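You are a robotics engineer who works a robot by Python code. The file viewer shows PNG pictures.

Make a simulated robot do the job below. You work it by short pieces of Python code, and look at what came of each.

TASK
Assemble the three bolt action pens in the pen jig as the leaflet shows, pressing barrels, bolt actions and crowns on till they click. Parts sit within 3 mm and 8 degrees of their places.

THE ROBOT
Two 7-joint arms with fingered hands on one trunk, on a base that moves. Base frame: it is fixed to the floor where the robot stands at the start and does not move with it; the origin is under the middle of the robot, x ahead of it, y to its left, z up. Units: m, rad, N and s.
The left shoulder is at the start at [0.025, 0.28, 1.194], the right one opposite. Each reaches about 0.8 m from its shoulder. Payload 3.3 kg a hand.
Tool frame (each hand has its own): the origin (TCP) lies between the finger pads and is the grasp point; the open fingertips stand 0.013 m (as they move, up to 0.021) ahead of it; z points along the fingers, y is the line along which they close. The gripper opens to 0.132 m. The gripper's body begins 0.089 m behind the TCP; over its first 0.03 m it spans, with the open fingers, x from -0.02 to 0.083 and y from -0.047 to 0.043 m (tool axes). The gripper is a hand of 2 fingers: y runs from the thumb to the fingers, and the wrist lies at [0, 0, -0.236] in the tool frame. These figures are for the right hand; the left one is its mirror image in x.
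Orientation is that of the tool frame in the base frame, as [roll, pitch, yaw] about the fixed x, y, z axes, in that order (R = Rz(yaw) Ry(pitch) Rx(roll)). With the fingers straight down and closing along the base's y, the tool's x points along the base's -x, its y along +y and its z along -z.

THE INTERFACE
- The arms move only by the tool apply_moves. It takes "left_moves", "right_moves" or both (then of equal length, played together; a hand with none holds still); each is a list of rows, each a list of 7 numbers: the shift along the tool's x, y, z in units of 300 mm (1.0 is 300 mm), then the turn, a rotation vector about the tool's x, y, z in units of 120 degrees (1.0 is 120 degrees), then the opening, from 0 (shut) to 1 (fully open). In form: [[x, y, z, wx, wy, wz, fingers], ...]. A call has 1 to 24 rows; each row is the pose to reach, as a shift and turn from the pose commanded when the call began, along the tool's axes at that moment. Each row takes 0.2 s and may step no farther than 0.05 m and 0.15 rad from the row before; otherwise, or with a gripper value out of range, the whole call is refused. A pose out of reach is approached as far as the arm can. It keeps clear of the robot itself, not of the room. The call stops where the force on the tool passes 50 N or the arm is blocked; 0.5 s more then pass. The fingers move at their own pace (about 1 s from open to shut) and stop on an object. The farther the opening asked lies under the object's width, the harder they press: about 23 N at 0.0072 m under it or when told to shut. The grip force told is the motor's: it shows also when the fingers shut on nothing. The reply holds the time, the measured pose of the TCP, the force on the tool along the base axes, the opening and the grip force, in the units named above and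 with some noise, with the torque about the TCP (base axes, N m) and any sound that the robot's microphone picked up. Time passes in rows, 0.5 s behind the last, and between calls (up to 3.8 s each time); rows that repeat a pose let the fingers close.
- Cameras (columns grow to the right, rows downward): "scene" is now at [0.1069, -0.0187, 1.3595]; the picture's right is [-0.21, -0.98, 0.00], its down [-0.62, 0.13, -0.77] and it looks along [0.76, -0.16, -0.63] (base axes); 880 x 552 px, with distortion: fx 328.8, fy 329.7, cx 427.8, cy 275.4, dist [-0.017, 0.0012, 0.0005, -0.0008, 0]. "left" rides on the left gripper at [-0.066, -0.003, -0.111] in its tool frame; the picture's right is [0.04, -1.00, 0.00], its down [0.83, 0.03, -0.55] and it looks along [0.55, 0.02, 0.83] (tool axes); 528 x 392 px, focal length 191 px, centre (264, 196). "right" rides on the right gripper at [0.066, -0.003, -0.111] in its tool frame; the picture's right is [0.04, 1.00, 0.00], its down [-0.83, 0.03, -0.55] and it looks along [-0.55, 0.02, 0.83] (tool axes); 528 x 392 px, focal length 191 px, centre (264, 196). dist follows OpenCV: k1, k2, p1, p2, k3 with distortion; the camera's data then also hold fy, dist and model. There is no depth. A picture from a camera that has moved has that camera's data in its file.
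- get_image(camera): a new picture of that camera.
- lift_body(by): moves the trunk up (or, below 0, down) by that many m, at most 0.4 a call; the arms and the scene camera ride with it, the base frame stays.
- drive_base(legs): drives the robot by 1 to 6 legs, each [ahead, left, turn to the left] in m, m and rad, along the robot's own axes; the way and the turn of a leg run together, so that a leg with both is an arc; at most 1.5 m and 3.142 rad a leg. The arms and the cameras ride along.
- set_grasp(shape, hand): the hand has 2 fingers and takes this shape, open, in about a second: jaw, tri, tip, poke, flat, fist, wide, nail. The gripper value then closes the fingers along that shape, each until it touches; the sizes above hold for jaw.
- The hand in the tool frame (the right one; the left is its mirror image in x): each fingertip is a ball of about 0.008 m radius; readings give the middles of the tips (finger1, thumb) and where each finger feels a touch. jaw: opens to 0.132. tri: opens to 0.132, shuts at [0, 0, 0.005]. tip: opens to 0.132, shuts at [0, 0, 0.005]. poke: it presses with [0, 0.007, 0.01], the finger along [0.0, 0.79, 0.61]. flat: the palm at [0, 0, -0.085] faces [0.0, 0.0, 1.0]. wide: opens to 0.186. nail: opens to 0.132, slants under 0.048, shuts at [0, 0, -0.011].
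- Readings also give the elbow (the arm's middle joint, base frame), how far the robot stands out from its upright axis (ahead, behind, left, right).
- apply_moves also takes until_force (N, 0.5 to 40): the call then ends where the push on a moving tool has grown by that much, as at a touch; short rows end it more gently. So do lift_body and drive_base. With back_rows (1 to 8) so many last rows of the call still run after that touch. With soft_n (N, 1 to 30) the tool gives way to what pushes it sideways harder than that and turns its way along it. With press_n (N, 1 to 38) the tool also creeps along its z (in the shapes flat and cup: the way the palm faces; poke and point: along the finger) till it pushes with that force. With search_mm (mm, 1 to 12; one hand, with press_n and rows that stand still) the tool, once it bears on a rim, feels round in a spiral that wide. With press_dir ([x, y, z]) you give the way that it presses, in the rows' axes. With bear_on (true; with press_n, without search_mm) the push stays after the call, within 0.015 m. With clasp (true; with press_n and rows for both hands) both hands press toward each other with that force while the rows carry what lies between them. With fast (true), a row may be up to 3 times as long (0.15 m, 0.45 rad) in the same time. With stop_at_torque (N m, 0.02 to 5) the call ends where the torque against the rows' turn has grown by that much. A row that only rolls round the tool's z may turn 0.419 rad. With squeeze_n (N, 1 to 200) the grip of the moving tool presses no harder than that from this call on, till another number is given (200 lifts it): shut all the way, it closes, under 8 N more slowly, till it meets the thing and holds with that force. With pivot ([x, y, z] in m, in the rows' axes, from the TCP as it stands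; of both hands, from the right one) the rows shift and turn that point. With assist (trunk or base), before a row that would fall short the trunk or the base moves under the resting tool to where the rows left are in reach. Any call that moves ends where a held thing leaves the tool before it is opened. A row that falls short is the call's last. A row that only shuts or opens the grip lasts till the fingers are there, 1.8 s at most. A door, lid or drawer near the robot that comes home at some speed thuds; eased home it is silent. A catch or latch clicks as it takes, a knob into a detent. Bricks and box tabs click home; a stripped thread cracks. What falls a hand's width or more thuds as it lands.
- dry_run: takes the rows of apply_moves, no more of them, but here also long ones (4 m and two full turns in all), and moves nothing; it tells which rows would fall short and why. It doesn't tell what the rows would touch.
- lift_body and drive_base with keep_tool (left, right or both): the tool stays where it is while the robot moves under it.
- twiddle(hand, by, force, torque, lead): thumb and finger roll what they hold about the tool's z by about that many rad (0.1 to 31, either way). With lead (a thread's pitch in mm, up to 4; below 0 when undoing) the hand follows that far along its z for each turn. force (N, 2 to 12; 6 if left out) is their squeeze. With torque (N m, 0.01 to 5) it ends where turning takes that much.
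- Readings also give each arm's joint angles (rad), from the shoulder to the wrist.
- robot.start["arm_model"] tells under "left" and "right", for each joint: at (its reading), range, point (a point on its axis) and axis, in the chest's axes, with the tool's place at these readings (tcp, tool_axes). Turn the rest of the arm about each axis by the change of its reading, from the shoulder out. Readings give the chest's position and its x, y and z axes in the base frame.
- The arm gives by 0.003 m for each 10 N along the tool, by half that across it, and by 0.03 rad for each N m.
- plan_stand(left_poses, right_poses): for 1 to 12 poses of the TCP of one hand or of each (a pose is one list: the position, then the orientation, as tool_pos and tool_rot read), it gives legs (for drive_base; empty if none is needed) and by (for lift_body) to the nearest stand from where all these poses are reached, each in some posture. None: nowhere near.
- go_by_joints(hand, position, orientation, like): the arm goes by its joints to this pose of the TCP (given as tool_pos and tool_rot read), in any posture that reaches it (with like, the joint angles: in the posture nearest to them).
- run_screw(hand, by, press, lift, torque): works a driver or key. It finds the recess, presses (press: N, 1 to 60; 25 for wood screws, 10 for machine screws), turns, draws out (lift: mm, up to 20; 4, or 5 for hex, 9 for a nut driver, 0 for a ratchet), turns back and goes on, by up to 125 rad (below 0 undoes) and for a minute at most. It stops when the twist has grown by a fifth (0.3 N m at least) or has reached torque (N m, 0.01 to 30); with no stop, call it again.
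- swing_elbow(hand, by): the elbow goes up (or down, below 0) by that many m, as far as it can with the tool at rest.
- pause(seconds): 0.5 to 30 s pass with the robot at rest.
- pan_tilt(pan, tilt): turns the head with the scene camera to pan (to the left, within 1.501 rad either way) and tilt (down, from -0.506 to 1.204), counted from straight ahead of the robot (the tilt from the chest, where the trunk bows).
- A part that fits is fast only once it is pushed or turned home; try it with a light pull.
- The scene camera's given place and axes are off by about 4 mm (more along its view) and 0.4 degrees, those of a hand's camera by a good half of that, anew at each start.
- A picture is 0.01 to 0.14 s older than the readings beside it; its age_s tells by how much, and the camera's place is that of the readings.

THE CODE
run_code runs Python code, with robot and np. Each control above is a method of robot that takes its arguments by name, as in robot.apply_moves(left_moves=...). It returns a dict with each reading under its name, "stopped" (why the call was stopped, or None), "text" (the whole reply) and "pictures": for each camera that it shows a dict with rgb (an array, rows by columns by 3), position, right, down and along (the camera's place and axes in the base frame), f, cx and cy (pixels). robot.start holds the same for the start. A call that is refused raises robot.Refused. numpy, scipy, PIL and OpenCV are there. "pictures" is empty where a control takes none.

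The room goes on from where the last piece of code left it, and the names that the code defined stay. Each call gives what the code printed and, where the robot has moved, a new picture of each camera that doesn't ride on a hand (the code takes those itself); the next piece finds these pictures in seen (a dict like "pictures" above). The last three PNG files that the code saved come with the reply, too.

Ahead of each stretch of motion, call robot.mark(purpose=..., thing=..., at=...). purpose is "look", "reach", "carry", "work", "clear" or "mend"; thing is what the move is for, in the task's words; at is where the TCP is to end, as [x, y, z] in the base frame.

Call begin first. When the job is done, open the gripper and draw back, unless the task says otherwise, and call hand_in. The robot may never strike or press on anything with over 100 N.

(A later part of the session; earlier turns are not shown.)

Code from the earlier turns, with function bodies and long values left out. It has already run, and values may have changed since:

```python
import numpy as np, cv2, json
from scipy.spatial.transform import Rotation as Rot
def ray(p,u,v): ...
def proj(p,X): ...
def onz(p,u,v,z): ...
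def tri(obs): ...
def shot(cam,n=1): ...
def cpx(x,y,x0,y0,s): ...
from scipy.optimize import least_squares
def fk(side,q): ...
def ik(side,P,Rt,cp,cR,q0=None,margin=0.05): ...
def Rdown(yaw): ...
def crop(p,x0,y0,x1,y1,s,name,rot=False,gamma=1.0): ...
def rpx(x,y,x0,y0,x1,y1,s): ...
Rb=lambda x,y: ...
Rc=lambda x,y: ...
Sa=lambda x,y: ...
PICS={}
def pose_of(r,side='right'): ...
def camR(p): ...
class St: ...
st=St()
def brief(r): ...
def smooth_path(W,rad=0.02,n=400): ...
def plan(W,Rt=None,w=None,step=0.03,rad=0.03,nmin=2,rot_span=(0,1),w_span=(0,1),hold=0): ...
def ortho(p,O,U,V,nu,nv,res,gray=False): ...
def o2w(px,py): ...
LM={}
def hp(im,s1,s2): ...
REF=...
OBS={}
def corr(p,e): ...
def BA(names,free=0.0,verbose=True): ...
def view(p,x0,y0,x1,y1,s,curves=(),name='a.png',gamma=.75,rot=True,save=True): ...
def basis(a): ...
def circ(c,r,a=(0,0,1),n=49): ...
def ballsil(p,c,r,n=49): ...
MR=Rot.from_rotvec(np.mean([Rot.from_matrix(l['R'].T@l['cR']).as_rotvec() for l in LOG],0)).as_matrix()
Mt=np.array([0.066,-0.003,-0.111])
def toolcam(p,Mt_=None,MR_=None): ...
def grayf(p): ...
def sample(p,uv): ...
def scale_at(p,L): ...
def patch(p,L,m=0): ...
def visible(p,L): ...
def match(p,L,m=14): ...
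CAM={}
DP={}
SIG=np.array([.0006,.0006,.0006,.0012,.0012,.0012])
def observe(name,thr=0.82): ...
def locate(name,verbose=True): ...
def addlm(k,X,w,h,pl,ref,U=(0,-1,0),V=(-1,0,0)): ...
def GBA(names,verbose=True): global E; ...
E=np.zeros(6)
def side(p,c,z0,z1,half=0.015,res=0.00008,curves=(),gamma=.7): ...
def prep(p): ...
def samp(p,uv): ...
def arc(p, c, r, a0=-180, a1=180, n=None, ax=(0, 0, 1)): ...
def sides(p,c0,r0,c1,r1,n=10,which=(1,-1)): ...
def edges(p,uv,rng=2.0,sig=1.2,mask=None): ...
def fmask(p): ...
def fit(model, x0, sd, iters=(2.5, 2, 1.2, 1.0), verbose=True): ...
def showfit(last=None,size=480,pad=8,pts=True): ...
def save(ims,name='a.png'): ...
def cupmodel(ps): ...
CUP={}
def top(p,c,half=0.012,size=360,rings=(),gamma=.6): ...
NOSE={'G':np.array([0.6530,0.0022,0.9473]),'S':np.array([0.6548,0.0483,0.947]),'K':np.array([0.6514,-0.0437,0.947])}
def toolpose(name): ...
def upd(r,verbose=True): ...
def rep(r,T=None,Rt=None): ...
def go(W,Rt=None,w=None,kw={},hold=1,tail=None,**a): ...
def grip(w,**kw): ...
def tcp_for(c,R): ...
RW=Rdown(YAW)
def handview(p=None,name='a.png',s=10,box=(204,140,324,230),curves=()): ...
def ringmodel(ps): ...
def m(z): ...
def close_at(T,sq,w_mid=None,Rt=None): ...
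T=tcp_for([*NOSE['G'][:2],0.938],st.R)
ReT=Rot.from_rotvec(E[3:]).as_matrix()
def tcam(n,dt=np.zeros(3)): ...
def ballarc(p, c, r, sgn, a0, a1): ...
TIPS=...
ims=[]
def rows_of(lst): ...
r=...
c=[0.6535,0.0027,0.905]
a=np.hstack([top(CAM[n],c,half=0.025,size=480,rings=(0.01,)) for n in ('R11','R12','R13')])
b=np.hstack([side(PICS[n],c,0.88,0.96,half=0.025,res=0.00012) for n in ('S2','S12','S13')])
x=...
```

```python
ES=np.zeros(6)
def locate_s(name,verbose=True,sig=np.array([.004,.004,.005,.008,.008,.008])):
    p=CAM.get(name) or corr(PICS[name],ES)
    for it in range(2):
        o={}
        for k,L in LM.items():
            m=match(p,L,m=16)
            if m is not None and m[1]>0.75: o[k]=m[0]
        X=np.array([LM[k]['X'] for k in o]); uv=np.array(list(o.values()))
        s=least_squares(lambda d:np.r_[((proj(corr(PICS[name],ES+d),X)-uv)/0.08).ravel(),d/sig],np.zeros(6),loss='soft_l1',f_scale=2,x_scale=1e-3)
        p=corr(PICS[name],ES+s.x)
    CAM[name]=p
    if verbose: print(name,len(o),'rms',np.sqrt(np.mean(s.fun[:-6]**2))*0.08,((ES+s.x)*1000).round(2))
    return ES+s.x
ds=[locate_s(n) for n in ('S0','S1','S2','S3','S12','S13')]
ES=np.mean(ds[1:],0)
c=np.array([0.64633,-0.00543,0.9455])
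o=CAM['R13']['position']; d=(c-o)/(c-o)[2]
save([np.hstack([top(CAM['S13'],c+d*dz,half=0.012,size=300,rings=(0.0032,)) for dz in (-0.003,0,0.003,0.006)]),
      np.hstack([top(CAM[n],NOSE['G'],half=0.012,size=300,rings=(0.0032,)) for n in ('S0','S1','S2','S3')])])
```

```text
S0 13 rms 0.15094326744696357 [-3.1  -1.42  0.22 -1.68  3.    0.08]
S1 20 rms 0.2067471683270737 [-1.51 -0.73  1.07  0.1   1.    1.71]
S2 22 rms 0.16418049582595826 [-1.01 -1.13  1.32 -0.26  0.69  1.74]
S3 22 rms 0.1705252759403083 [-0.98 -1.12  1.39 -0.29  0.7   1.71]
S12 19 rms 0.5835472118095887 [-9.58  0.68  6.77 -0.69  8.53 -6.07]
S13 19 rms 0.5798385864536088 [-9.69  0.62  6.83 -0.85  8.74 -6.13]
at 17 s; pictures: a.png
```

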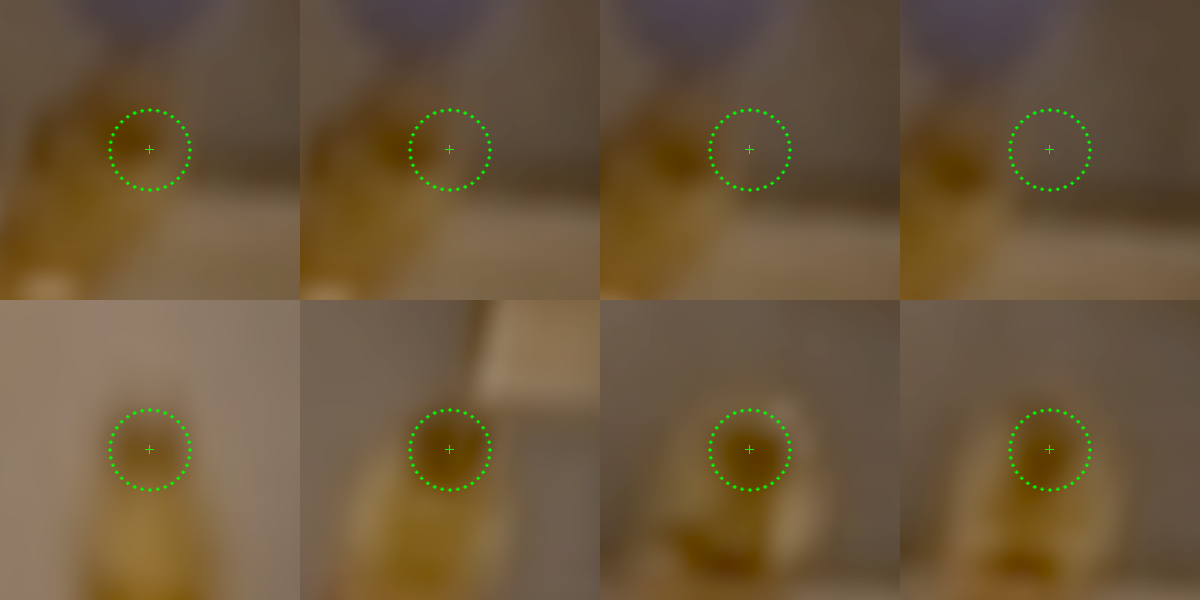

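```python
BOARD=['NOSE','CONES','BARR','BOLT','ACTI','IONS','REFI','ILLS','CLIPS','SPRI','INGS','CROWNS']
ES=np.mean(ds[2:4],0)
for n in ('S3','S12','S13'):
    p=corr(PICS[n],ES); print(n)
    for k,L in LM.items():
        m=match(p,L,m=22)
        if m is not None and m[1]>0.7: print('  ',k,((onz(p,*m[0],L['X'][2])-L['X'])[:2]*1000).round(1),end='')
    print()
for n in ('R11','R12','R13'):
    p=corr(PICS[n],E); print(n)
    for k,L in LM.items():
        m=match(p,L,m=22)
        if m is not None and m[1]>0.7: print('  ',k,((onz(p,*m[0],L['X'][2])-L['X'])[:2]*1000).round(1),end='')
    print()
```

```text
S3
   NOSE [0.1 0.3]   CONES [0.2 0.3]   BARR [0.2 0.1]   BOLT [0.1 0. ]   ACTI [-0.1 -0.1]   IONS [-0.   0.1]   REFI [-0.1 -0.1]   ILLS [-0.1 -0. ]   CLIPS [-0.  -0.3]   SPRI [-0.2 -0. ]   INGS [-0.2 -0. ]   CROWNS [-0.6 -0.4]   END [ 0.2 -0. ]   BUSH [ 0.3 -0. ]   HINGS [ 0.1 -0. ]   NUTS [-0.2 -0.6]   jGa [ 0.  -0.2]   jGb [-0.  1.]   jSa [0.1 0.5]   jSb [0.3 0.7]   jKa [0.1 0.3]   jKb [0.3 0.7]
S12
   NOSE [-1.6 -2.1]   CONES [-1.7 -2.1]   BARR [-1.7 -2.5]   BOLT [-1.9 -2.3]   ACTI [-1.9 -2.5]   IONS [-1.9 -2.5]   REFI [-1.9 -2.4]   ILLS [-1.7 -2.3]   CLIPS [-1.8 -2.8]   INGS [-2.1 -2.4]   CROWNS [-2.3 -3. ]   END [0. 0.]   BUSH [ 0.2 -0. ]   HINGS [ 0. -0.]   NUTS [-0.3 -0.6]   jGb [-0.2  0.6]   jSb [0.2 0.8]   jKa [0.1 0. ]   jKb [0.  0.8]
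S13
   NOSE [-1.6 -2. ]   CONES [-1.6 -2.1]   BARR [-1.7 -2.4]   BOLT [-1.8 -2.3]   ACTI [-1.9 -2.5]   IONS [-1.8 -2.5]   REFI [-1.8 -2.3]   ILLS [-1.6 -2.3]   CLIPS [-1.7 -2.8]   INGS [-2.  -2.4]   CROWNS [-2.2 -2.9]   END [0.1 0.1]   BUSH [ 0.3 -0. ]   HINGS [ 0.1 -0. ]   NUTS [-0.3 -0.6]   jGb [-0.1  0.5]   jSb [0.3 0.6]   jKa [0.2 0.2]   jKb [0.1 0.9]
R11
   NOSE [-0.6 -0.4]   CONES [-0.6 -0.7]   BARR [-1.2 -0.4]   SPRI [-1.3 -0.6]   END [-1.3  1.8]   BUSH [-1.2  1.3]   HINGS [-1.2  0.9]   NUTS [-1.9  1.3]   jGa [-0.2 -0.8]   jGb [-0.2 -0.9]   jSa [-0.3 -1.1]
R12
   NOSE [-0.7 -0.9]   CONES [-0.7 -1. ]   SPRI [-0.8 -1.1]   END [0.3 1.9]   BUSH [0.4 1.6]   HINGS [0.3 1.5]   NUTS [0.1 1.3]   jGa [0.9 0.9]   jGb [0.8 0.8]   jSa [0.8 0.7]
R13
   NOSE [-2.2 -0.6]   CONES [-2.1 -0.7]   BARR [-2.6 -0.8]   SPRI [-2.5 -0.9]   END [-0.8  2.7]   BUSH [-0.9  2.5]   HINGS [-0.9  2.3]   NUTS [-1.3  2.1]   jGa [-0.1  1.8]   jGb [-0.1  1.7]   jSa [-0.   1.6]
at 17 s; pictures: none, as the robot has not moved
```

```python
BC=np.array([0.59,-0.11,0]); EP={n:0 for n in PICS}; 
for n in ('R12','R13','S12','S13'): EP[n]=1
BT={0:np.zeros(3),1:np.array([-0.0018,-0.0024,0])}; st.ep=1
def btf(X,b):
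    c,s=np.cos(b[2]),np.sin(b[2]); R=np.array([[c,-s,0],[s,c,0],[0,0,1]]); return (np.array(X)-BC)@R.T+BC+[b[0],b[1],0]
def btf_inv(X,b):
    c,s=np.cos(b[2]),np.sin(b[2]); R=np.array([[c,-s,0],[s,c,0],[0,0,1]]); return (np.array(X)-BC-[b[0],b[1],0])@R+BC
def Lat(k,name):
    L=LM[k]
    if k not in BOARD: return L
    b=BT[EP[name]]; q=dict(L); q['X']=btf(L['X'],b); Rz=Rot.from_euler('z',b[2]).as_matrix(); q['U']=Rz@L['U']; q['V']=Rz@L['V']; return q
def observe(name,thr=0.82):
    EP.setdefault(name,st.ep)
    p=CAM.get(name) or corr(PICS[name],E); OBS[name]={}
    for k in LM:
        m=match(p,Lat(k,name))
        if m is not None and m[1]>thr: OBS[name][k]=m[0]
    return OBS[name]
def locate(name,verbose=True):
    o=observe(name); ks=list(o)
    X=np.array([Lat(k,name)['X'] for k in ks]).reshape(-1,3); uv=np.array([o[k] for k in ks]).reshape(-1,2)
    def f(d):
        rr=((proj(corr(PICS[name],E+d),X)-uv)/0.08).ravel() if len(ks) else []
        return np.r_[rr,d/SIG]
    s=least_squares(f,np.zeros(6),loss='soft_l1',f_scale=2,x_scale=1e-3); DP[name]=s.x; CAM[name]=corr(PICS[name],E+s.x)
    rms=float(np.sqrt(np.mean(s.fun[:-6]**2))*0.08) if len(ks) else 0; st.rms=rms
    if verbose or rms>0.13: print(name,'landmarks',len(ks),'rms px',round(rms,3),'d',(s.x*1000).round(2))
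    return CAM[name]
def retemplate():
    for k,L in LM.items():
        q=Lat(k,REF[k]); L['T']=patch(CAM[REF[k]],q,10); L['sc']=scale_at(CAM[REF[k]],q)
def GBA(names,verbose=True):
    global E
    from scipy.sparse import lil_matrix
    keys=[k for k in LM if sum(k in OBS[n] for n in names)>=2]; nk=len(keys); idx={k:i for i,k in enumerate(keys)}
    X0=np.array([LM[k]['X'] for k in keys]); pl=np.array([LM[k]['pl'] for k in keys]); isb=np.array([k in BOARD for k in keys])
    eps=sorted(BT)[1:]; ne=3*len(eps); o0=6+3*nk+ne
    ob=[([idx[k] for k in OBS[n] if k in idx],np.array([OBS[n][k] for k in OBS[n] if k in idx]).reshape(-1,2)) for n in names]
    def f(x):
        e=x[:6]; X=X0+x[6:6+3*nk].reshape(-1,3); d=x[o0:].reshape(-1,6); res=[]; Xs={0:X}
        for j,ep in enumerate(eps):
            Y=X.copy(); Y[isb]=btf(X[isb],x[6+3*nk+3*j:9+3*nk+3*j]); Xs[ep]=Y
        for i,n in enumerate(names):
            if len(ob[i][0]): res.append(((proj(corr(PICS[n],e+d[i]),Xs[EP[n]][ob[i][0]])-ob[i][1])/0.06).ravel())
        res+= [(d/SIG).ravel(),e/np.array([.001,.001,.001,.004,.004,.004]),((X-X0)/0.01).ravel(),(x[6+3*nk:o0]-x0[6+3*nk:o0])/0.01]
        for g in (0,1):
            z=X[pl==g,2]; res.append((z-z.mean())/0.0001)
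        return np.concatenate(res)
    x0=np.r_[E,np.zeros(3*nk),np.concatenate([BT[e] for e in eps]),np.concatenate([DP.get(n,np.zeros(6)) for n in names])]
    def jac(x):
        f0=f(x); J=np.zeros((len(f0),len(x))); h=1e-6
        for j in range(o0):
            y=x.copy(); y[j]+=h; J[:,j]=(f(y)-f0)/h
        no=2*sum(len(o[0]) for o in ob)
        for j in range(6):
            y=x.copy(); y[o0+j::6]+=h; df=(f(y)-f0)/h; a=0
            for i in range(len(names)):
                b=a+2*len(ob[i][0]); J[a:b,o0+6*i+j]=df[a:b]; a=b; J[no+6*i+j,o0+6*i+j]=1/SIG[j]
        return J
    s=least_squares(f,x0,jac,loss='soft_l1',f_scale=2,x_scale=1e-3,max_nfev=12)
    E=s.x[:6]; X=X0+s.x[6:6+3*nk].reshape(-1,3); d=s.x[o0:].reshape(-1,6)
    for j,ep in enumerate(eps): BT[ep]=s.x[6+3*nk+3*j:9+3*nk+3*j]
    for i,n in enumerate(names): DP[n]=d[i]; CAM[n]=corr(PICS[n],E+d[i])
    for k in keys: LM[k]['X']=X[idx[k]]
    retemplate()
    if verbose:
        no=2*sum(len(o[0]) for o in ob)
        print('E',(E*1000).round(2),'rms',round(np.sqrt(np.mean(s.fun[:no]**2))*0.06,3),'z0',X[pl==0,2].mean().round(5),'z1',X[pl==1,2].mean().round(5),'dsd',(d.std(0)*1000).round(2),'BT',{k:(v*1000).round(2) for k,v in BT.items()})
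NAMES=['R1','R2','R3','R4','R11','R12','R13']
for n in ('R12','R13'): CAM.pop(n); locate(n)
GBA(NAMES)
for n in NAMES: observe(n,0.78)
GBA(NAMES)
for n in ('R4','R11','R12','R13'):
    P,R=toolpose(n); print(n,(P*1000).round(2),(Rot.from_matrix(R@RW.T).as_rotvec()*1000).round(1))
x=fit(ringmodel([CAM[n] for n in('R3','R4','R11')]),np.r_[NOSE['G'],0.0032],[.001,.001,.002,.0005],iters=(1.5,1,1)); NOSE['G']=x[:3]
def locate_s(name,verbose=True,sig=np.array([.002,.002,.002,.003,.003,.003])):
    EP.setdefault(name,st.ep); p=corr(PICS[name],ES); o={}
    for k in LM:
        m=match(p,Lat(k,name),m=16)
        if m is not None and m[1]>0.75: o[k]=m[0]
    X=np.array([Lat(k,name)['X'] for k in o]); uv=np.array(list(o.values()))
    s=least_squares(lambda d:np.r_[((proj(corr(PICS[name],ES+d),X)-uv)/0.08).ravel(),d/sig],np.zeros(6),loss='soft_l1',f_scale=2,x_scale=1e-3)
    CAM[name]=corr(PICS[name],ES+s.x)
    if verbose: print(name,len(o),'rms',round(np.sqrt(np.mean(s.fun[:-6]**2))*0.08,3),((ES+s.x)*1000).round(2))
    return CAM[name]
for n in ('S0','S1','S2','S3','S12','S13'): locate_s(n)
x=fit(ringmodel([CAM['R13']]),np.r_[onz(CAM['R13'],*rpx(578,555,204,140,324,230,10),0.9455),0.0032],[.001,.001,.0001,.0001],iters=(1.5,1,1))
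c=x[:3]; o=CAM['R13']['position']; d=(c-o)/(c-o)[2]
save([np.hstack([top(CAM['S13'],c+d*dz,half=0.012,size=300,rings=(0.0032,)) for dz in (-0.003,0,0.003,0.006)])])
```

```text
R12 landmarks 10 rms px 0.341 d [-0.17 -0.29 -0.23  4.54  0.8   1.34]
R13 landmarks 10 rms px 0.058 d [-1.17 -0.95 -0.18  0.79 -1.17  1.27]
E [-0.2   0.15  0.3  -1.84  2.19  2.74] rms 0.081 z0 0.89013 z1 0.90006 dsd [0.42 0.58 0.62 1.22 0.94 0.69] BT {0: array([0., 0., 0.]), 1: array([-1.42, -2.19,  0.8 ])}
E [-0.15  0.21  0.2  -1.9   2.18  2.82] rms 0.082 z0 0.89031 z1 0.90028 dsd [0.43 0.57 0.62 1.19 0.95 0.7 ] BT {0: array([0., 0., 0.]), 1: array([-1.51, -2.23,  0.22])}
R4 [651.39   2.11 975.61] [ 6.7 -1.9 -5. ]
R11 [651.49   3.72 942.1 ] [-3.   2.6  4.1]
R12 [654.24   4.76 944.36] [-3.6  2.3  3.6]
R13 [653.35   3.09 943.07] [-2.9  1.1  3.7]
fit [652.99   3.   946.82   3.17] sd [0.09 0.1  0.23 0.03] n 90 med|r| 0.19
S0 12 rms 0.159 [-2.7  -1.63  0.39 -1.59  1.92  0.09]
S1 20 rms 0.212 [-1.36 -1.23  0.97 -0.69  0.5   1.7 ]
S2 22 rms 0.169 [-0.75 -1.5   1.39 -0.96  0.11  1.81]
S3 22 rms 0.176 [-0.68 -1.51  1.45 -1.02  0.09  1.8 ]
S12 19 rms 0.196 [-1.48 -1.49  2.03 -1.16  0.83  1.08]
S13 19 rms 0.19 [-1.63 -1.53  2.06 -1.27  1.1   1.03]
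fit [646.23  -4.69 945.5    3.27] sd [0.07 0.08 0.1  0.04] n 30 med|r| 0.19
at 17 s; pictures: a.png
```

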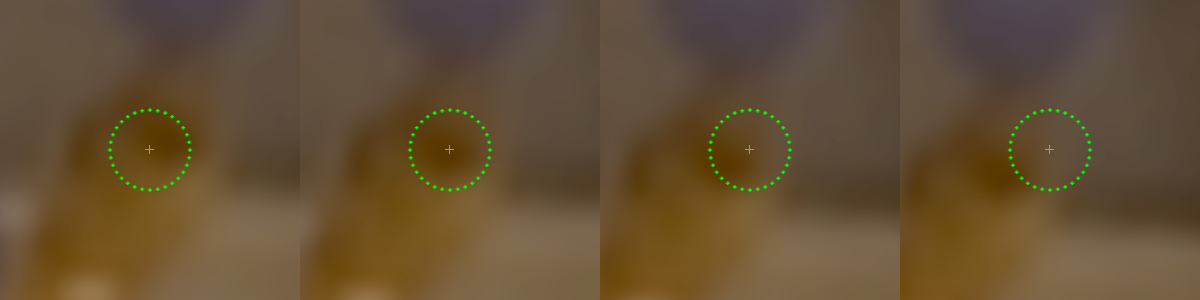

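```python
NAMES=['R1','R2','R3','R4','R11','R13']
GBA(NAMES)
for n in ('R4','R11','R13'):
    P,R=toolpose(n); print(n,(P*1000).round(2),(Rot.from_matrix(R@RW.T).as_rotvec()*1000).round(1))
x=fit(ringmodel([CAM[n] for n in('R3','R4','R11')]),np.r_[NOSE['G'],0.0032],[.001,.001,.002,.0005],iters=(1.5,1,1)); NOSE['G']=x[:3]
locate_s('S13')
hold=btf(NOSE['G'],BT[1]); print('holder',hold)
p=CAM['R13']
def m(x):
    a=np.array([x[3],x[4],1.]); a/=np.linalg.norm(a); c=np.array(x[:3])
    return [(p,arc(p,c,0.0032,-180,170,30,ax=a)),(p,arc(p,c-0.0067*a,0.0063,50,150,10,ax=a)),(p,arc(p,c-0.0067*a,0.0063,-150,-50,10,ax=a))]
x=fit(m,[0.6462,-0.005,0.9455,-0.12,-0.12],[.001,.001,.0003,.08,.08],iters=(1.5,1,1)); a=showfit(size=400)
save([a,np.hstack([top(CAM['S13'],x[:3]+d*dz,half=0.012,size=300,rings=(0.0032,)) for dz in (-0.002,0,0.002)])])
print((x[:2]-hold[:2])/(x[2]-np.array([[0.905],[0.897],[0.892]])))
```

```text
E [-0.28  0.25  0.2  -1.84  1.95  2.56] rms 0.035 z0 0.89045 z1 0.90034 dsd [0.48 0.56 0.62 0.51 0.79 0.72] BT {0: array([0., 0., 0.]), 1: array([-1.78, -2.5 ,  0.27])}
R4 [651.22   1.98 975.64] [ 6.7 -1.6 -5. ]
R11 [651.31   3.58 942.14] [-2.9  2.9  4.1]
R13 [653.16   2.94 943.14] [-3.5  2.7  3.7]
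fit [652.95   2.77 946.92   3.17] sd [0.09 0.1  0.23 0.03] n 90 med|r| 0.19
S13 19 rms 0.158 [-0.75 -1.45  1.64 -0.96  0.72  1.61]
holder [0.6511 0.0003 0.9469]
fit [ 646.21   -4.89  945.42 -138.68 -151.3 ] sd [ 0.11  0.14  0.29 12.86 14.55] n 50 med|r| 0.12
[[-0.122  -0.1282]
 [-0.1019 -0.107 ]
 [-0.0923 -0.097 ]]
at 17 s; pictures: a.png
```

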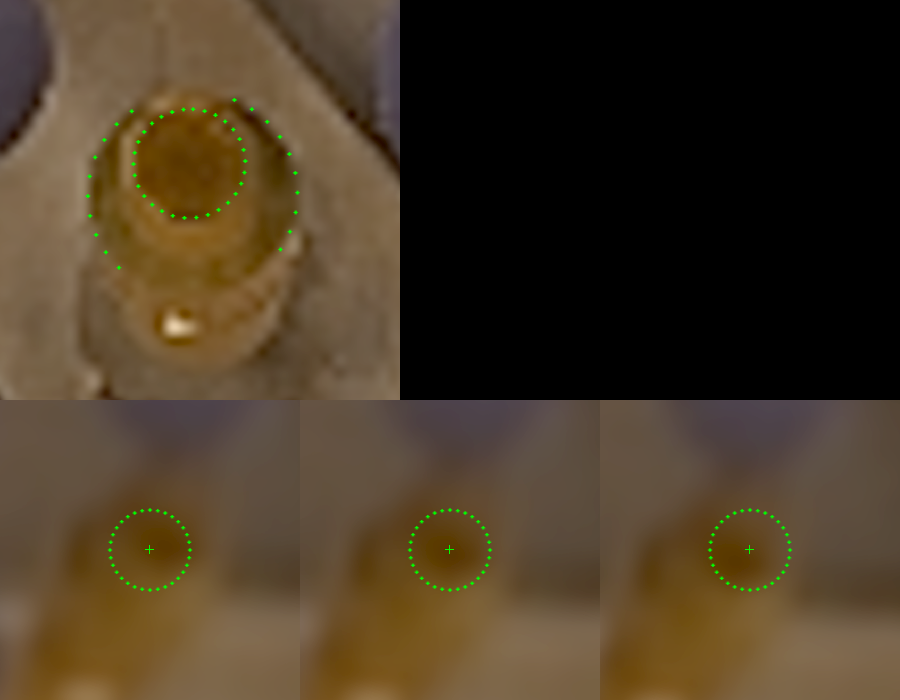

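```python
def toolpose(name):
    q=CAM[name]; R=camR(q)@(MR@Rot.from_rotvec(E[3:]).as_matrix()).T; return q['position']-R@Mt,R
GC=np.array([-0.0001,-0.0005,0.0049])
st.P,st.R=toolpose('R13')
def tilt_to(a,R):
    a=np.array(a,float); a/=np.linalg.norm(a); v=np.cross([0,0,1],a); n=np.linalg.norm(v)
    return Rot.from_rotvec(v/max(n,1e-9)*np.arcsin(n)).as_matrix()@R
ax=np.array([-0.13,-0.14,1]); ax/=np.linalg.norm(ax); ctop=x[:3].copy()
Rg=tilt_to(ax,RW); T=tcp_for(ctop-0.0115*ax,Rg)
robot.mark(purpose='mend',thing='gold nose cone',at=[float(v) for v in T])
r=go([T],Rg,nmin=3,hold=2)
def intool(X): return st.R.T@(np.array(X)-st.P)
print('band centre - grasp centre (tool)',(intool(ctop-0.0115*ax)-GC)*1000)
p=st.p
x=fit(m,np.r_[ctop,-0.13,-0.14],[.001,.001,.0002,.03,.03],iters=(1.5,1,1))
handview(curves=[(c[1],(0,255,0),'dots') for c in fit.last])
```

```text
R14 t=17.9 lm=11 P=[646.54  -4.15 938.49] err=[-0.06 -0.42 -0.43] rerr=[-1.9 -0.9  4. ]
   read-vis=[ 0.1 -0.4 -0.8] F=[-0.7, 0.4, -0.4] w=0.0193 g=0.0 tips=[[0.0001, 0.0179, 0.0052], [0.0, -0.0195, 0.0048]]
   right_mean force [0.18, -0.35, 0.01]
band centre - grasp centre (tool) [-0.4357  0.2178 -0.3549]
fit [ 646.7    -4.31  945.53 -108.03 -109.87] sd [ 0.15  0.18  0.23 13.8  18.35] n 50 med|r| 0.1
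at 18 s; pictures: scene, a.png
```

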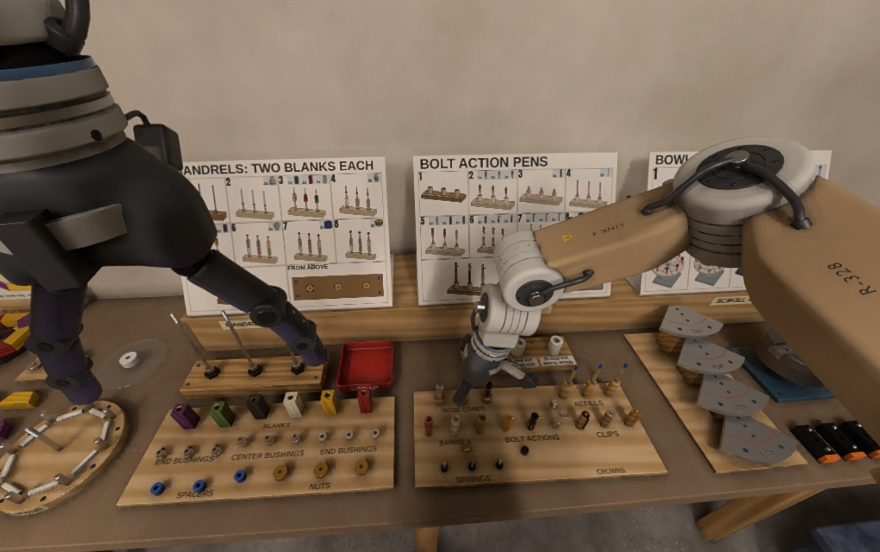

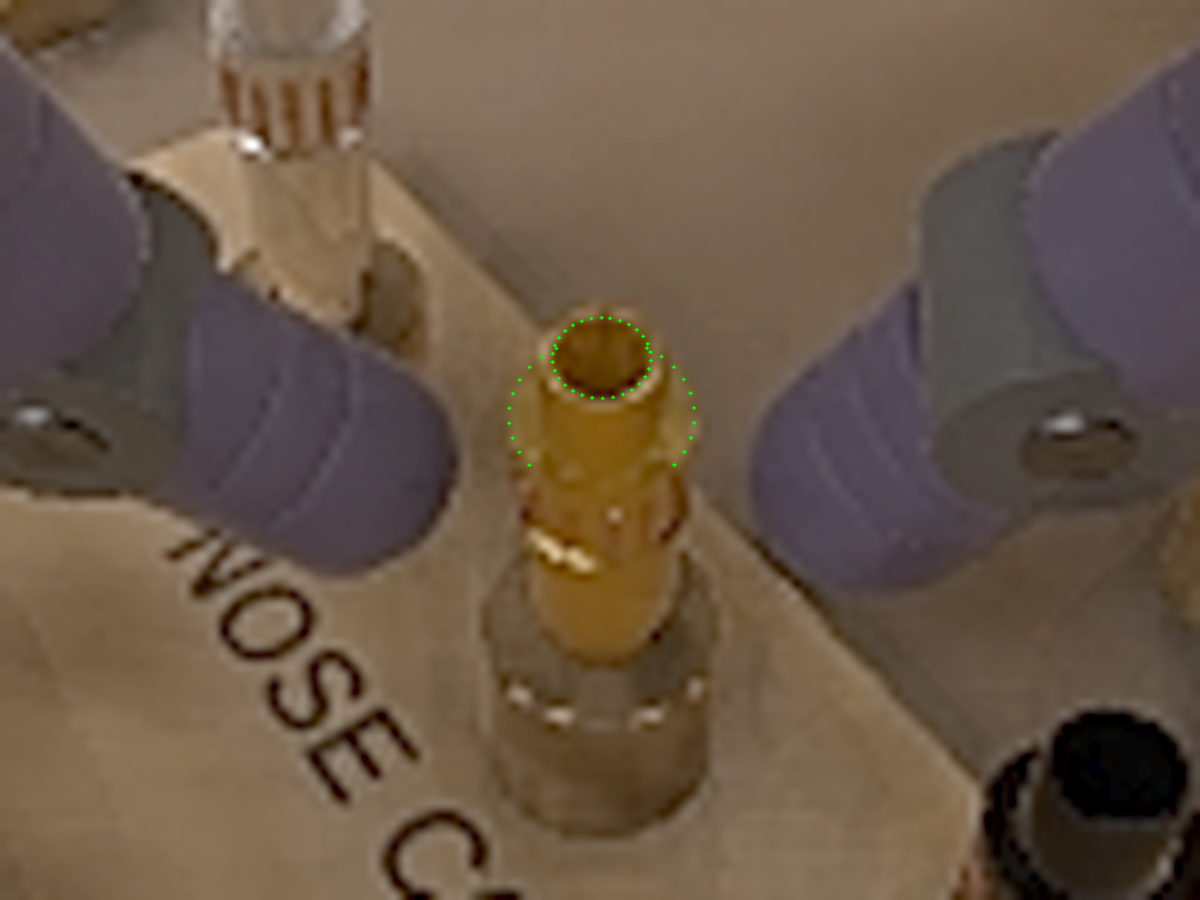

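```python
PICS['S14']=shot('scene',6); locate_s('S14')
c=x[:3]; o=st.p['position']; d=(c-o)/(c-o)[2]
save([np.hstack([top(CAM['S14'],c+d*dz,half=0.012,size=300,rings=(0.0032,)) for dz in (-0.002,0,0.002,0.004)]),np.hstack([top(CAM['S13'],c+d*dz,half=0.012,size=300,rings=(0.0032,)) for dz in (-0.002,0,0.002,0.004)])])
x2=fit(ringmodel([CAM[n] for n in('R13','R14')]),np.r_[c,0.0032],[.001,.001,.003,.0005],iters=(1.5,1,1))
```

```text
S14 18 rms 0.164 [-0.73 -1.49  1.66 -1.01  0.65  1.62]
fit [645.77  -5.47 947.17   3.25] sd [0.12 0.15 0.25 0.03] n 59 med|r| 0.19
at 18 s; pictures: a.png
```

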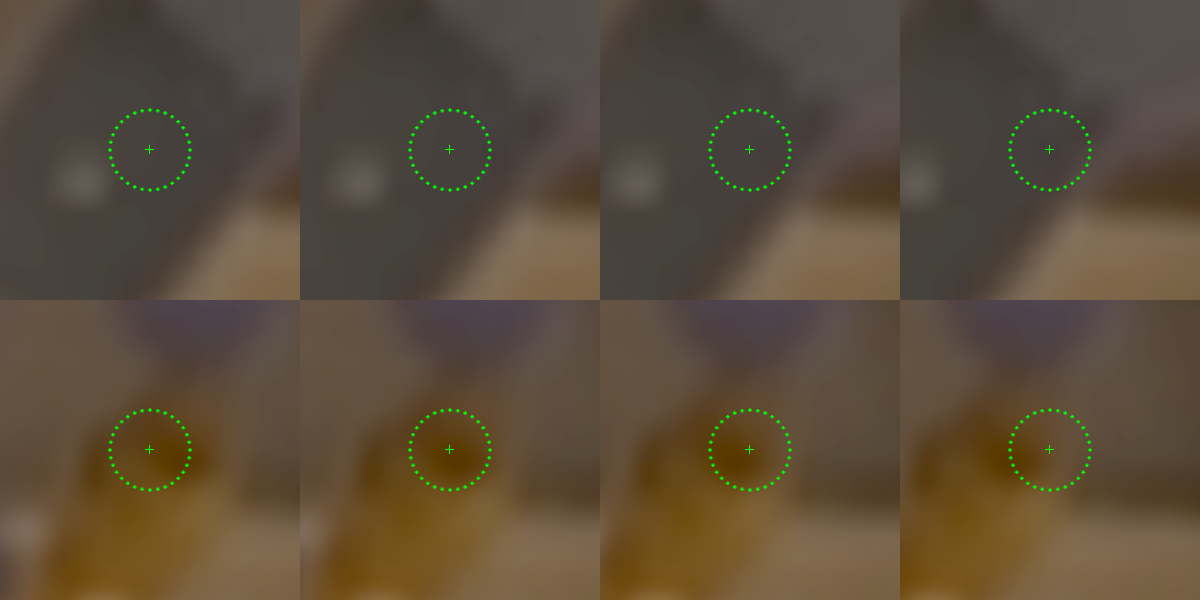

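```python
ctop=np.array([0.6460,-0.0052,0.9467]); ax=np.array([-0.125,-0.13,1]); ax/=np.linalg.norm(ax)
off=intool(ctop-0.0115*ax)-GC; print(off*1000)
r=grip(0.0,squeeze_n=4)
handview()
```

```text
[-0.1895  0.1367 -1.678 ]
R15 t=19.0 lm=11 P=[646.72  -4.22 938.38]
   read-vis=[-0.  -0.5 -0.9] F=[0.5, 0.8, 0.6] w=0.0093 g=4.2 tips=[[-0.0007, 0.0102, 0.0054], [-0.0004, -0.0131, 0.0039]]
   right_mean force [-0.03, -0.33, 0.27]
   right_touch [[-0.0011, 0.0045, 0.0052], [0.001, -0.0077, 0.004]]
at 19 s; pictures: scene, a.png
```

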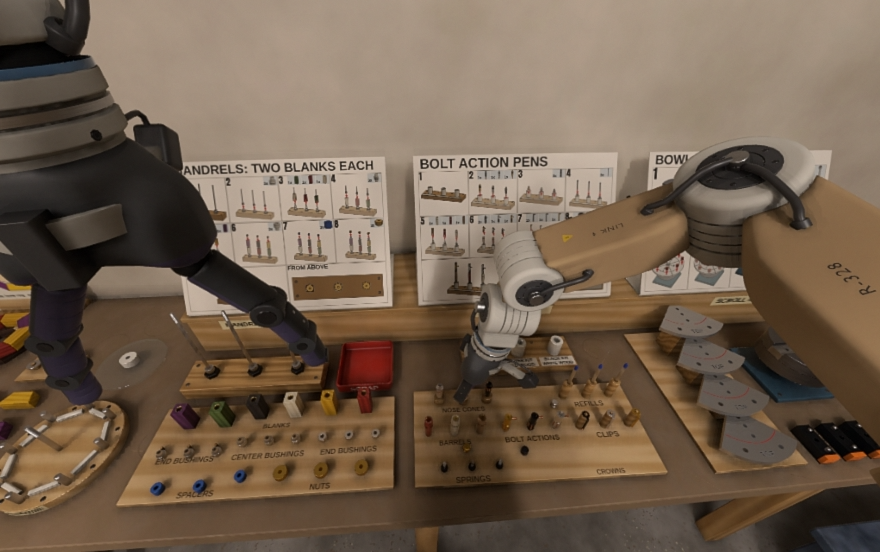

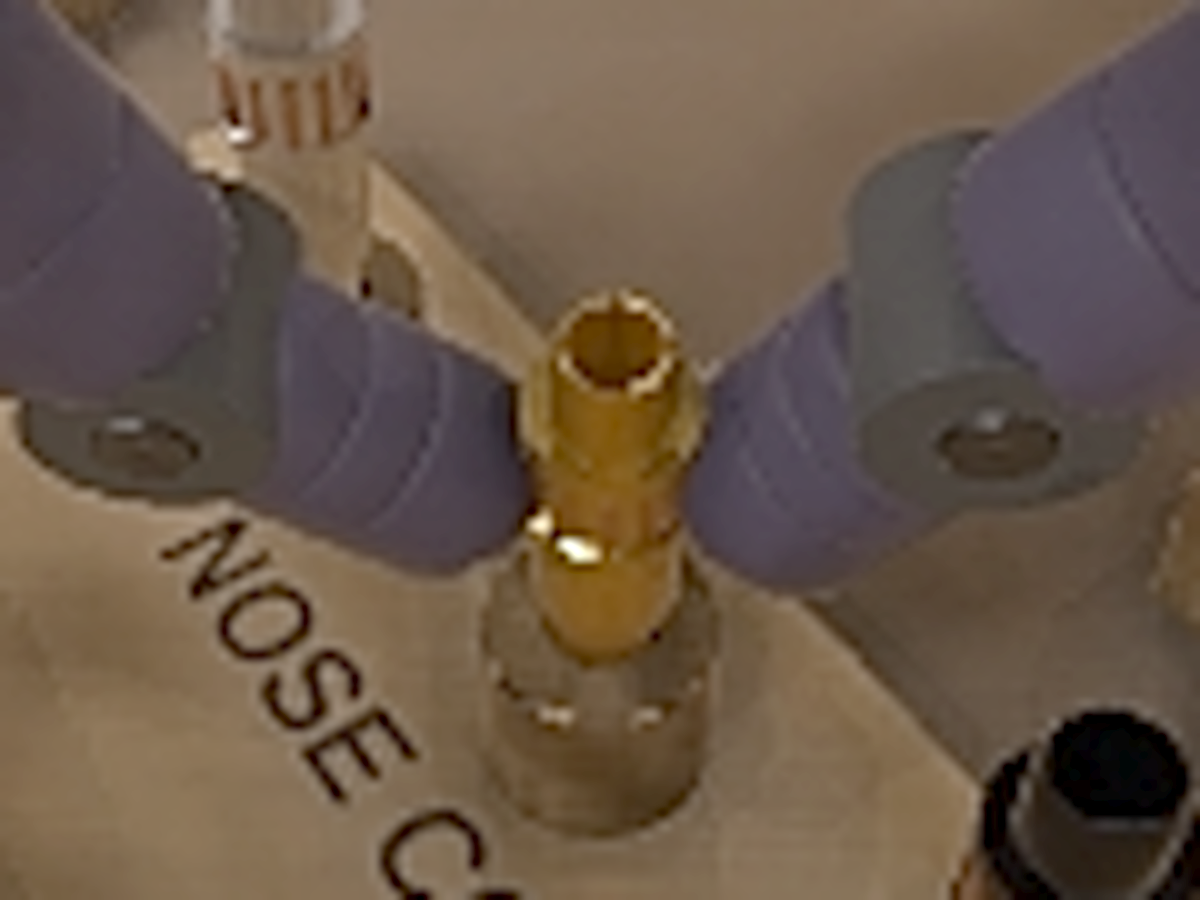

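```python
pa=st.p
r=robot.pause(seconds=2); upd(r); rep(r)
save(np.hstack([view(q,234,160,294,220,12,save=False,gamma=.65) for q in (pa,st.p)]))
```

```text
R16 t=21.0 lm=11 P=[646.6   -4.24 938.42]
   read-vis=[-0.  -0.5 -0.8] F=[-0.1, 1.6, 0.8] w=0.0092 g=3.8 tips=[[-0.0002, 0.0119, 0.0053], [-0.0004, -0.0131, 0.0039]]
   right_mean force [0.45, 0.12, 0.02]
   right_touch [[-0.0016, 0.0064, 0.0046], [0.0011, -0.0064, 0.004]]
at 21 s; pictures: scene, a.png
```

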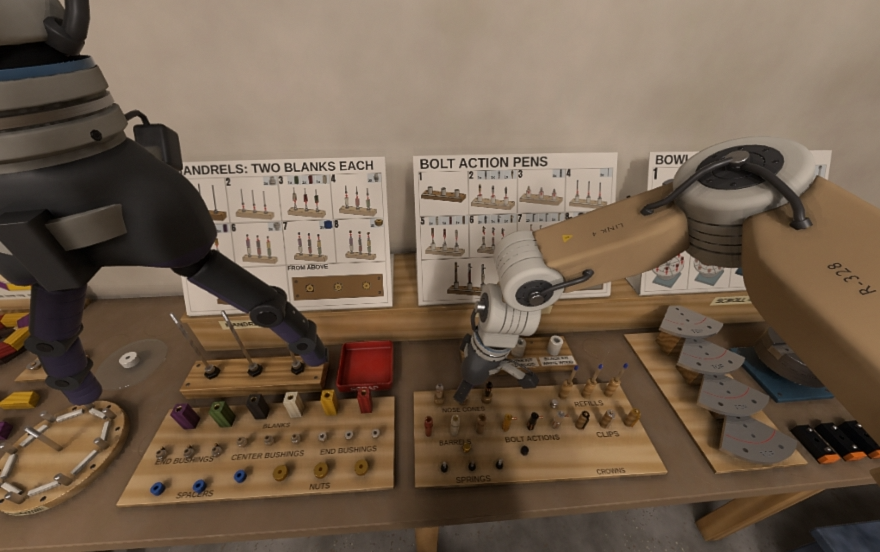

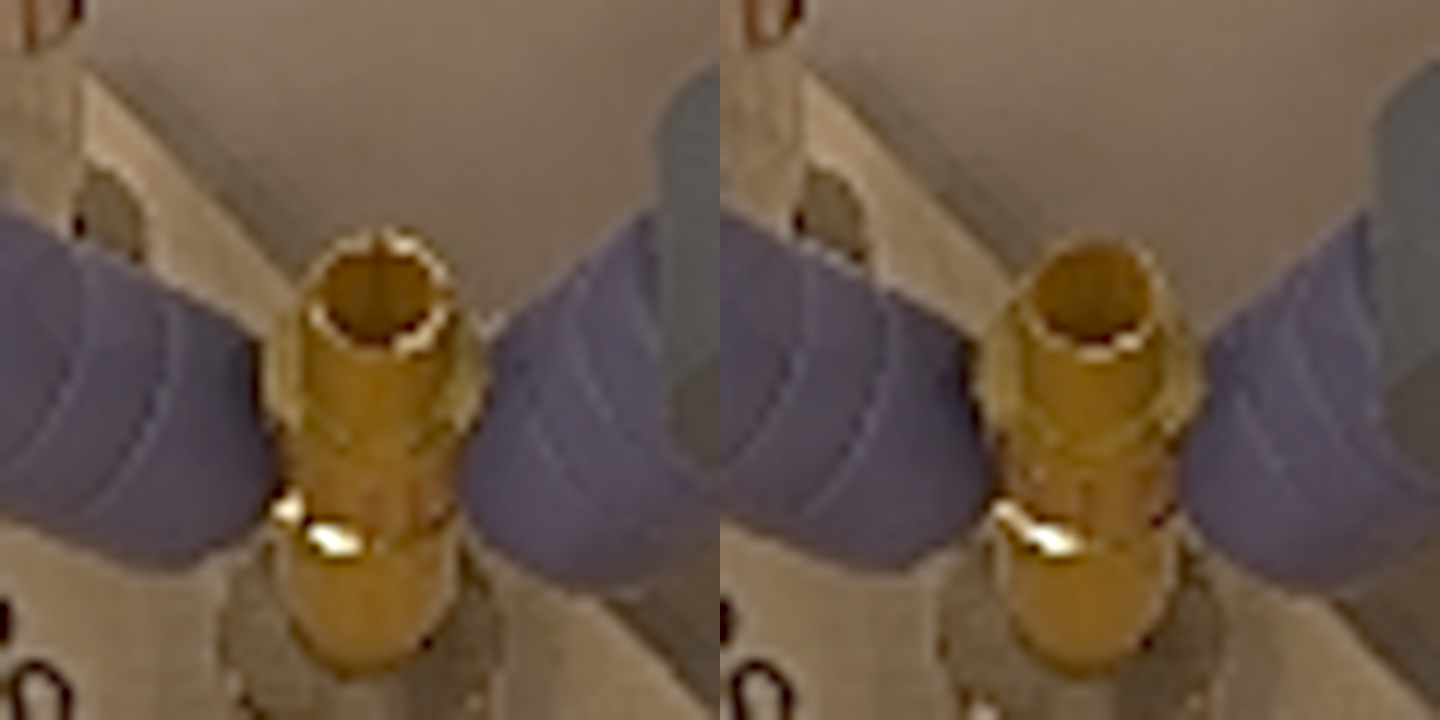

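```python
def cupmodel(ps):
    def m(x):
        c=np.array(x[:3]); b=np.array([x[0],x[1],0.9003]); out=[]
        for p in ps:
            out+=[(p,arc(p,c,x[3],95,265,16)),(p,arc(p,b,x[3],-80,80,12))]+[(p,s) for s in sides(p,b,x[3],c-[0,0,.002],x[3],8)]
        return out
    return m
for k,ns in (('cupL',['R1','R2','R4','R11','R13','R14']),('cupM',['R1','R2','R4','R13']),('cupR',['R1','R2','R3'])):
    CUP[k]=fit(cupmodel([CAM[n] for n in ns]),CUP[k]+[0,0,0.001,0],[.003,.003,.003,.002])
T=tcp_for([*CUP['cupL'][:2],0.988],RW)
robot.mark(purpose='carry',thing='gold nose cone',at=[float(v) for v in tcp_for([*CUP['cupL'][:2],0.945],RW)])
a_=-st.R[:,2]
r=go([st.P+a_*0.062,T+[0,0,0.006],T],RW,rad=0.03,step=0.02,rot_span=(0.25,0.9),hold=2)
view(st.p,0,0,528,392,2,name='a.png'); handview(name='b.png',box=(204,120,324,230))
```

```text
fit [748.36 -54.94 935.41  12.92] sd [0.07 0.02 0.09 0.03] n 264 med|r| 0.1
fit [ 747.24 -134.69  935.18   12.94] sd [0.08 0.05 0.13 0.04] n 156 med|r| 0.15
fit [ 745.95 -214.48  935.44   12.91] sd [0.12 0.13 0.2  0.07] n 113 med|r| 0.1
R17 t=23.7 lm=5 P=[748.87 -55.93 992.84] err=[ 0.96 -1.23 -0.06] rerr=[-0.7 -0.1 -3.1]
   read-vis=[-0.4  0.7 -1.1] F=[-0.2, -0.6, -0.6] w=0.0092 g=3.7 tips=[[-0.0002, 0.0119, 0.0053], [-0.0004, -0.0131, 0.0039]]
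   right_mean force [0.24, -0.21, -0.17]
   right_touch [[-0.0012, 0.0064, 0.0052], [0.0016, -0.0059, 0.0043]]
at 24 s; pictures: scene, a.png, b.png
```

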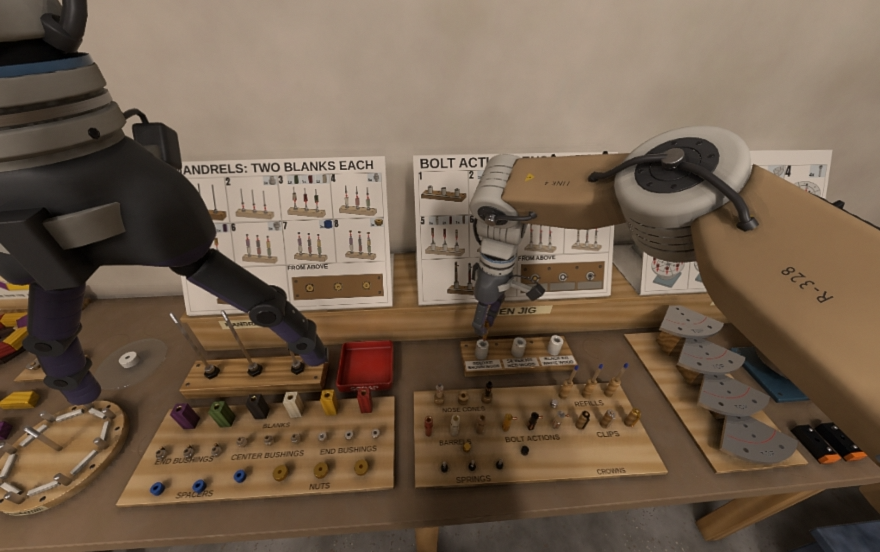

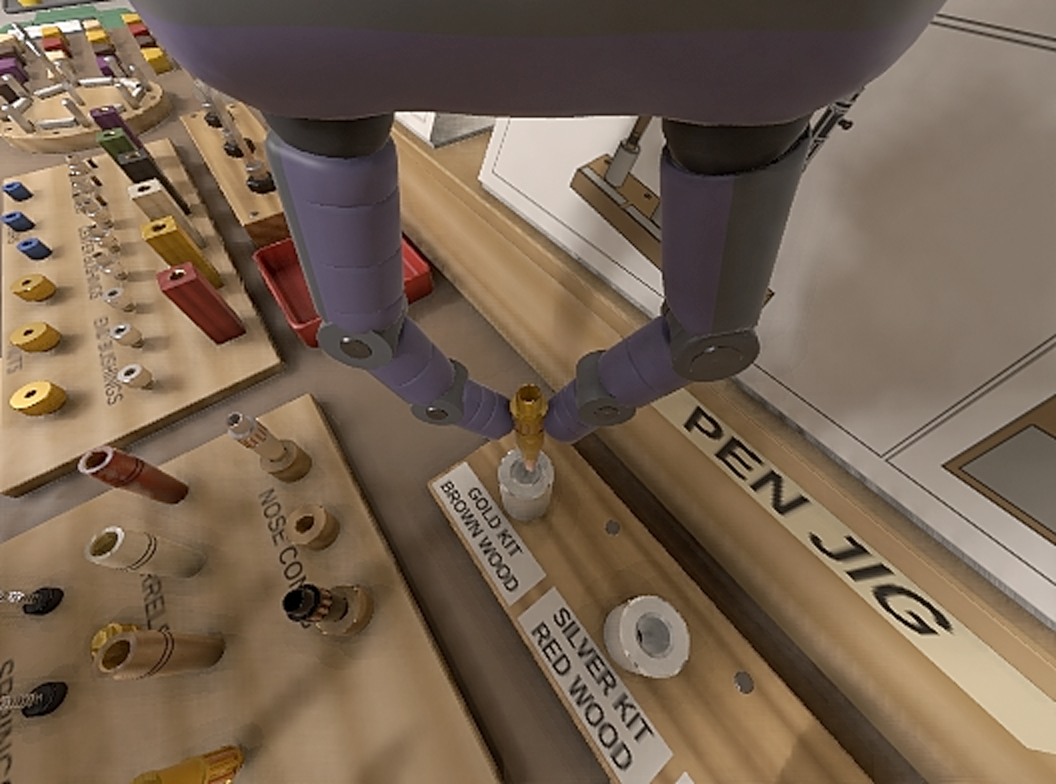

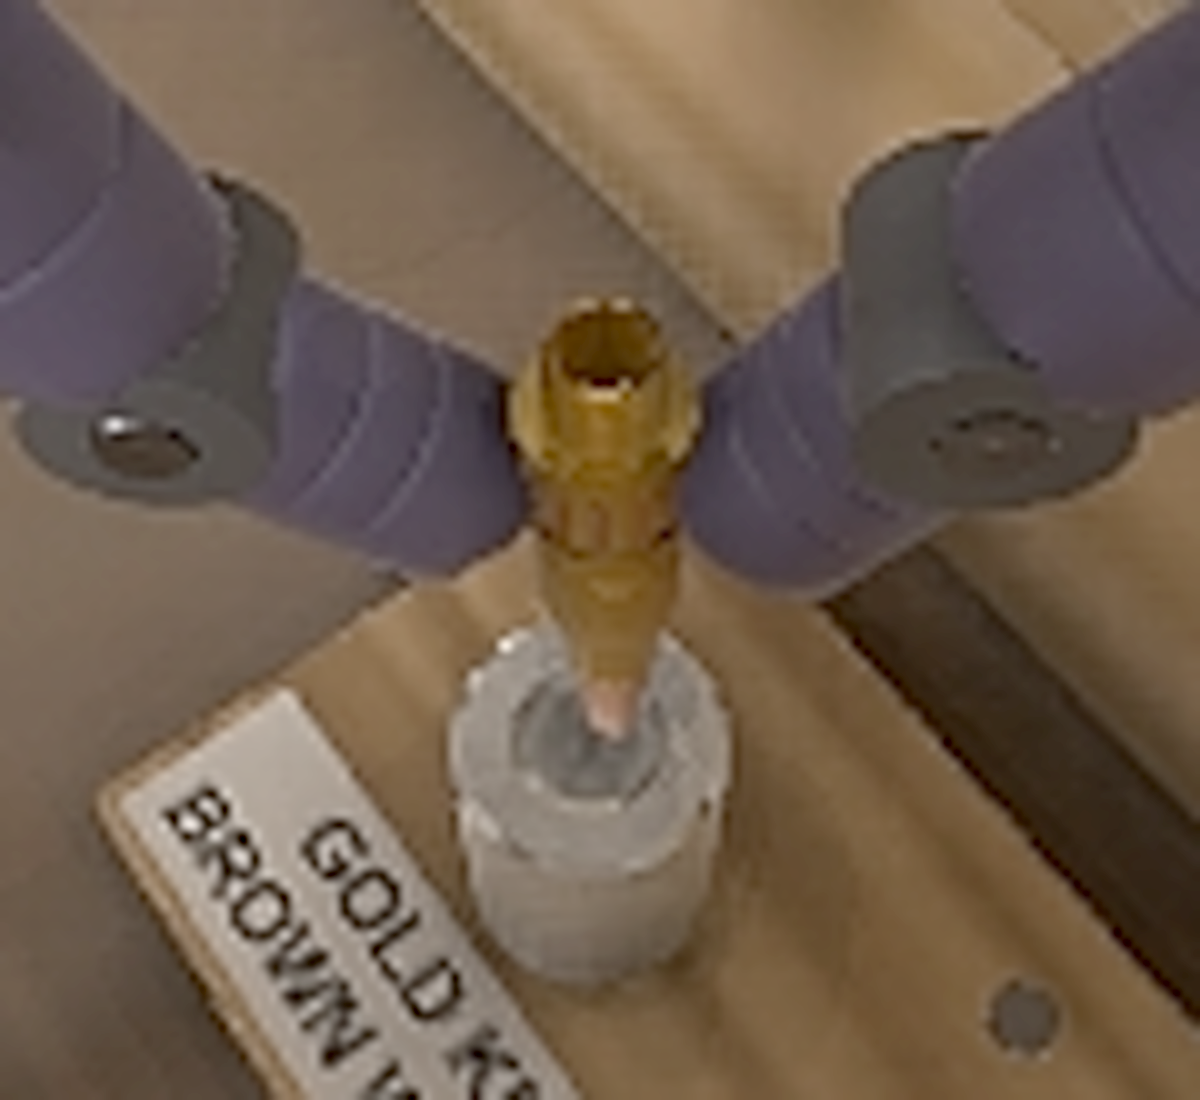

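```python
n='R17'; p=CAM[n]; print(list(OBS[n]))
a=ortho(p,[0.8095,-0.13,0.96],[0,-1,0],[0,0,-1],1000,200,0.0003); b=ortho(CAM['R1'],[0.8095,-0.13,0.96],[0,-1,0],[0,0,-1],1000,200,0.0003)
c=ortho(p,[0.75,-0.13,0.9003],[0,-1,0],[-1,0,0],1000,330,0.0003)
save([a,b,c])
PICS['S17']=shot('scene',6); locate_s('S17')
def intool_ray(p,u,v,z):
    o,d=ray(p,u,v); o=intool(o); d=st.R.T@d; return o+d*(z-o[2])/d[2]
uv=rpx(609,722,204,120,324,230,10)
for z in (0.044,0.048,0.052): print(intool_ray(p,*uv,z)*1000)
print('top',intool_ray(p,*rpx(604,345,204,120,324,230,10),0.0049-0.013)*1000)
cur=[(proj(CAM['S17'],[st.P+st.R@intool_ray(p,*uv,z) for z in (0.040,0.044,0.048,0.052)]),(0,255,0),'dots')]
view(CAM['S17'],460,305,510,365,16,cur,'b.png',rot=False,gamma=.6)
```

```text
['NOSE', 'BUSH', 'jGa', 'jGb', 'jSa']
S17 21 rms 0.161 [-0.6  -1.26  1.44 -0.5   0.6   1.82]
[ 3.0725 -1.0765 44.    ]
[ 1.4485 -1.0269 48.    ]
[-0.1754 -0.9772 52.    ]
top [-1.4682 -0.4804 -8.1   ]
at 24 s; pictures: a.png, b.png
```

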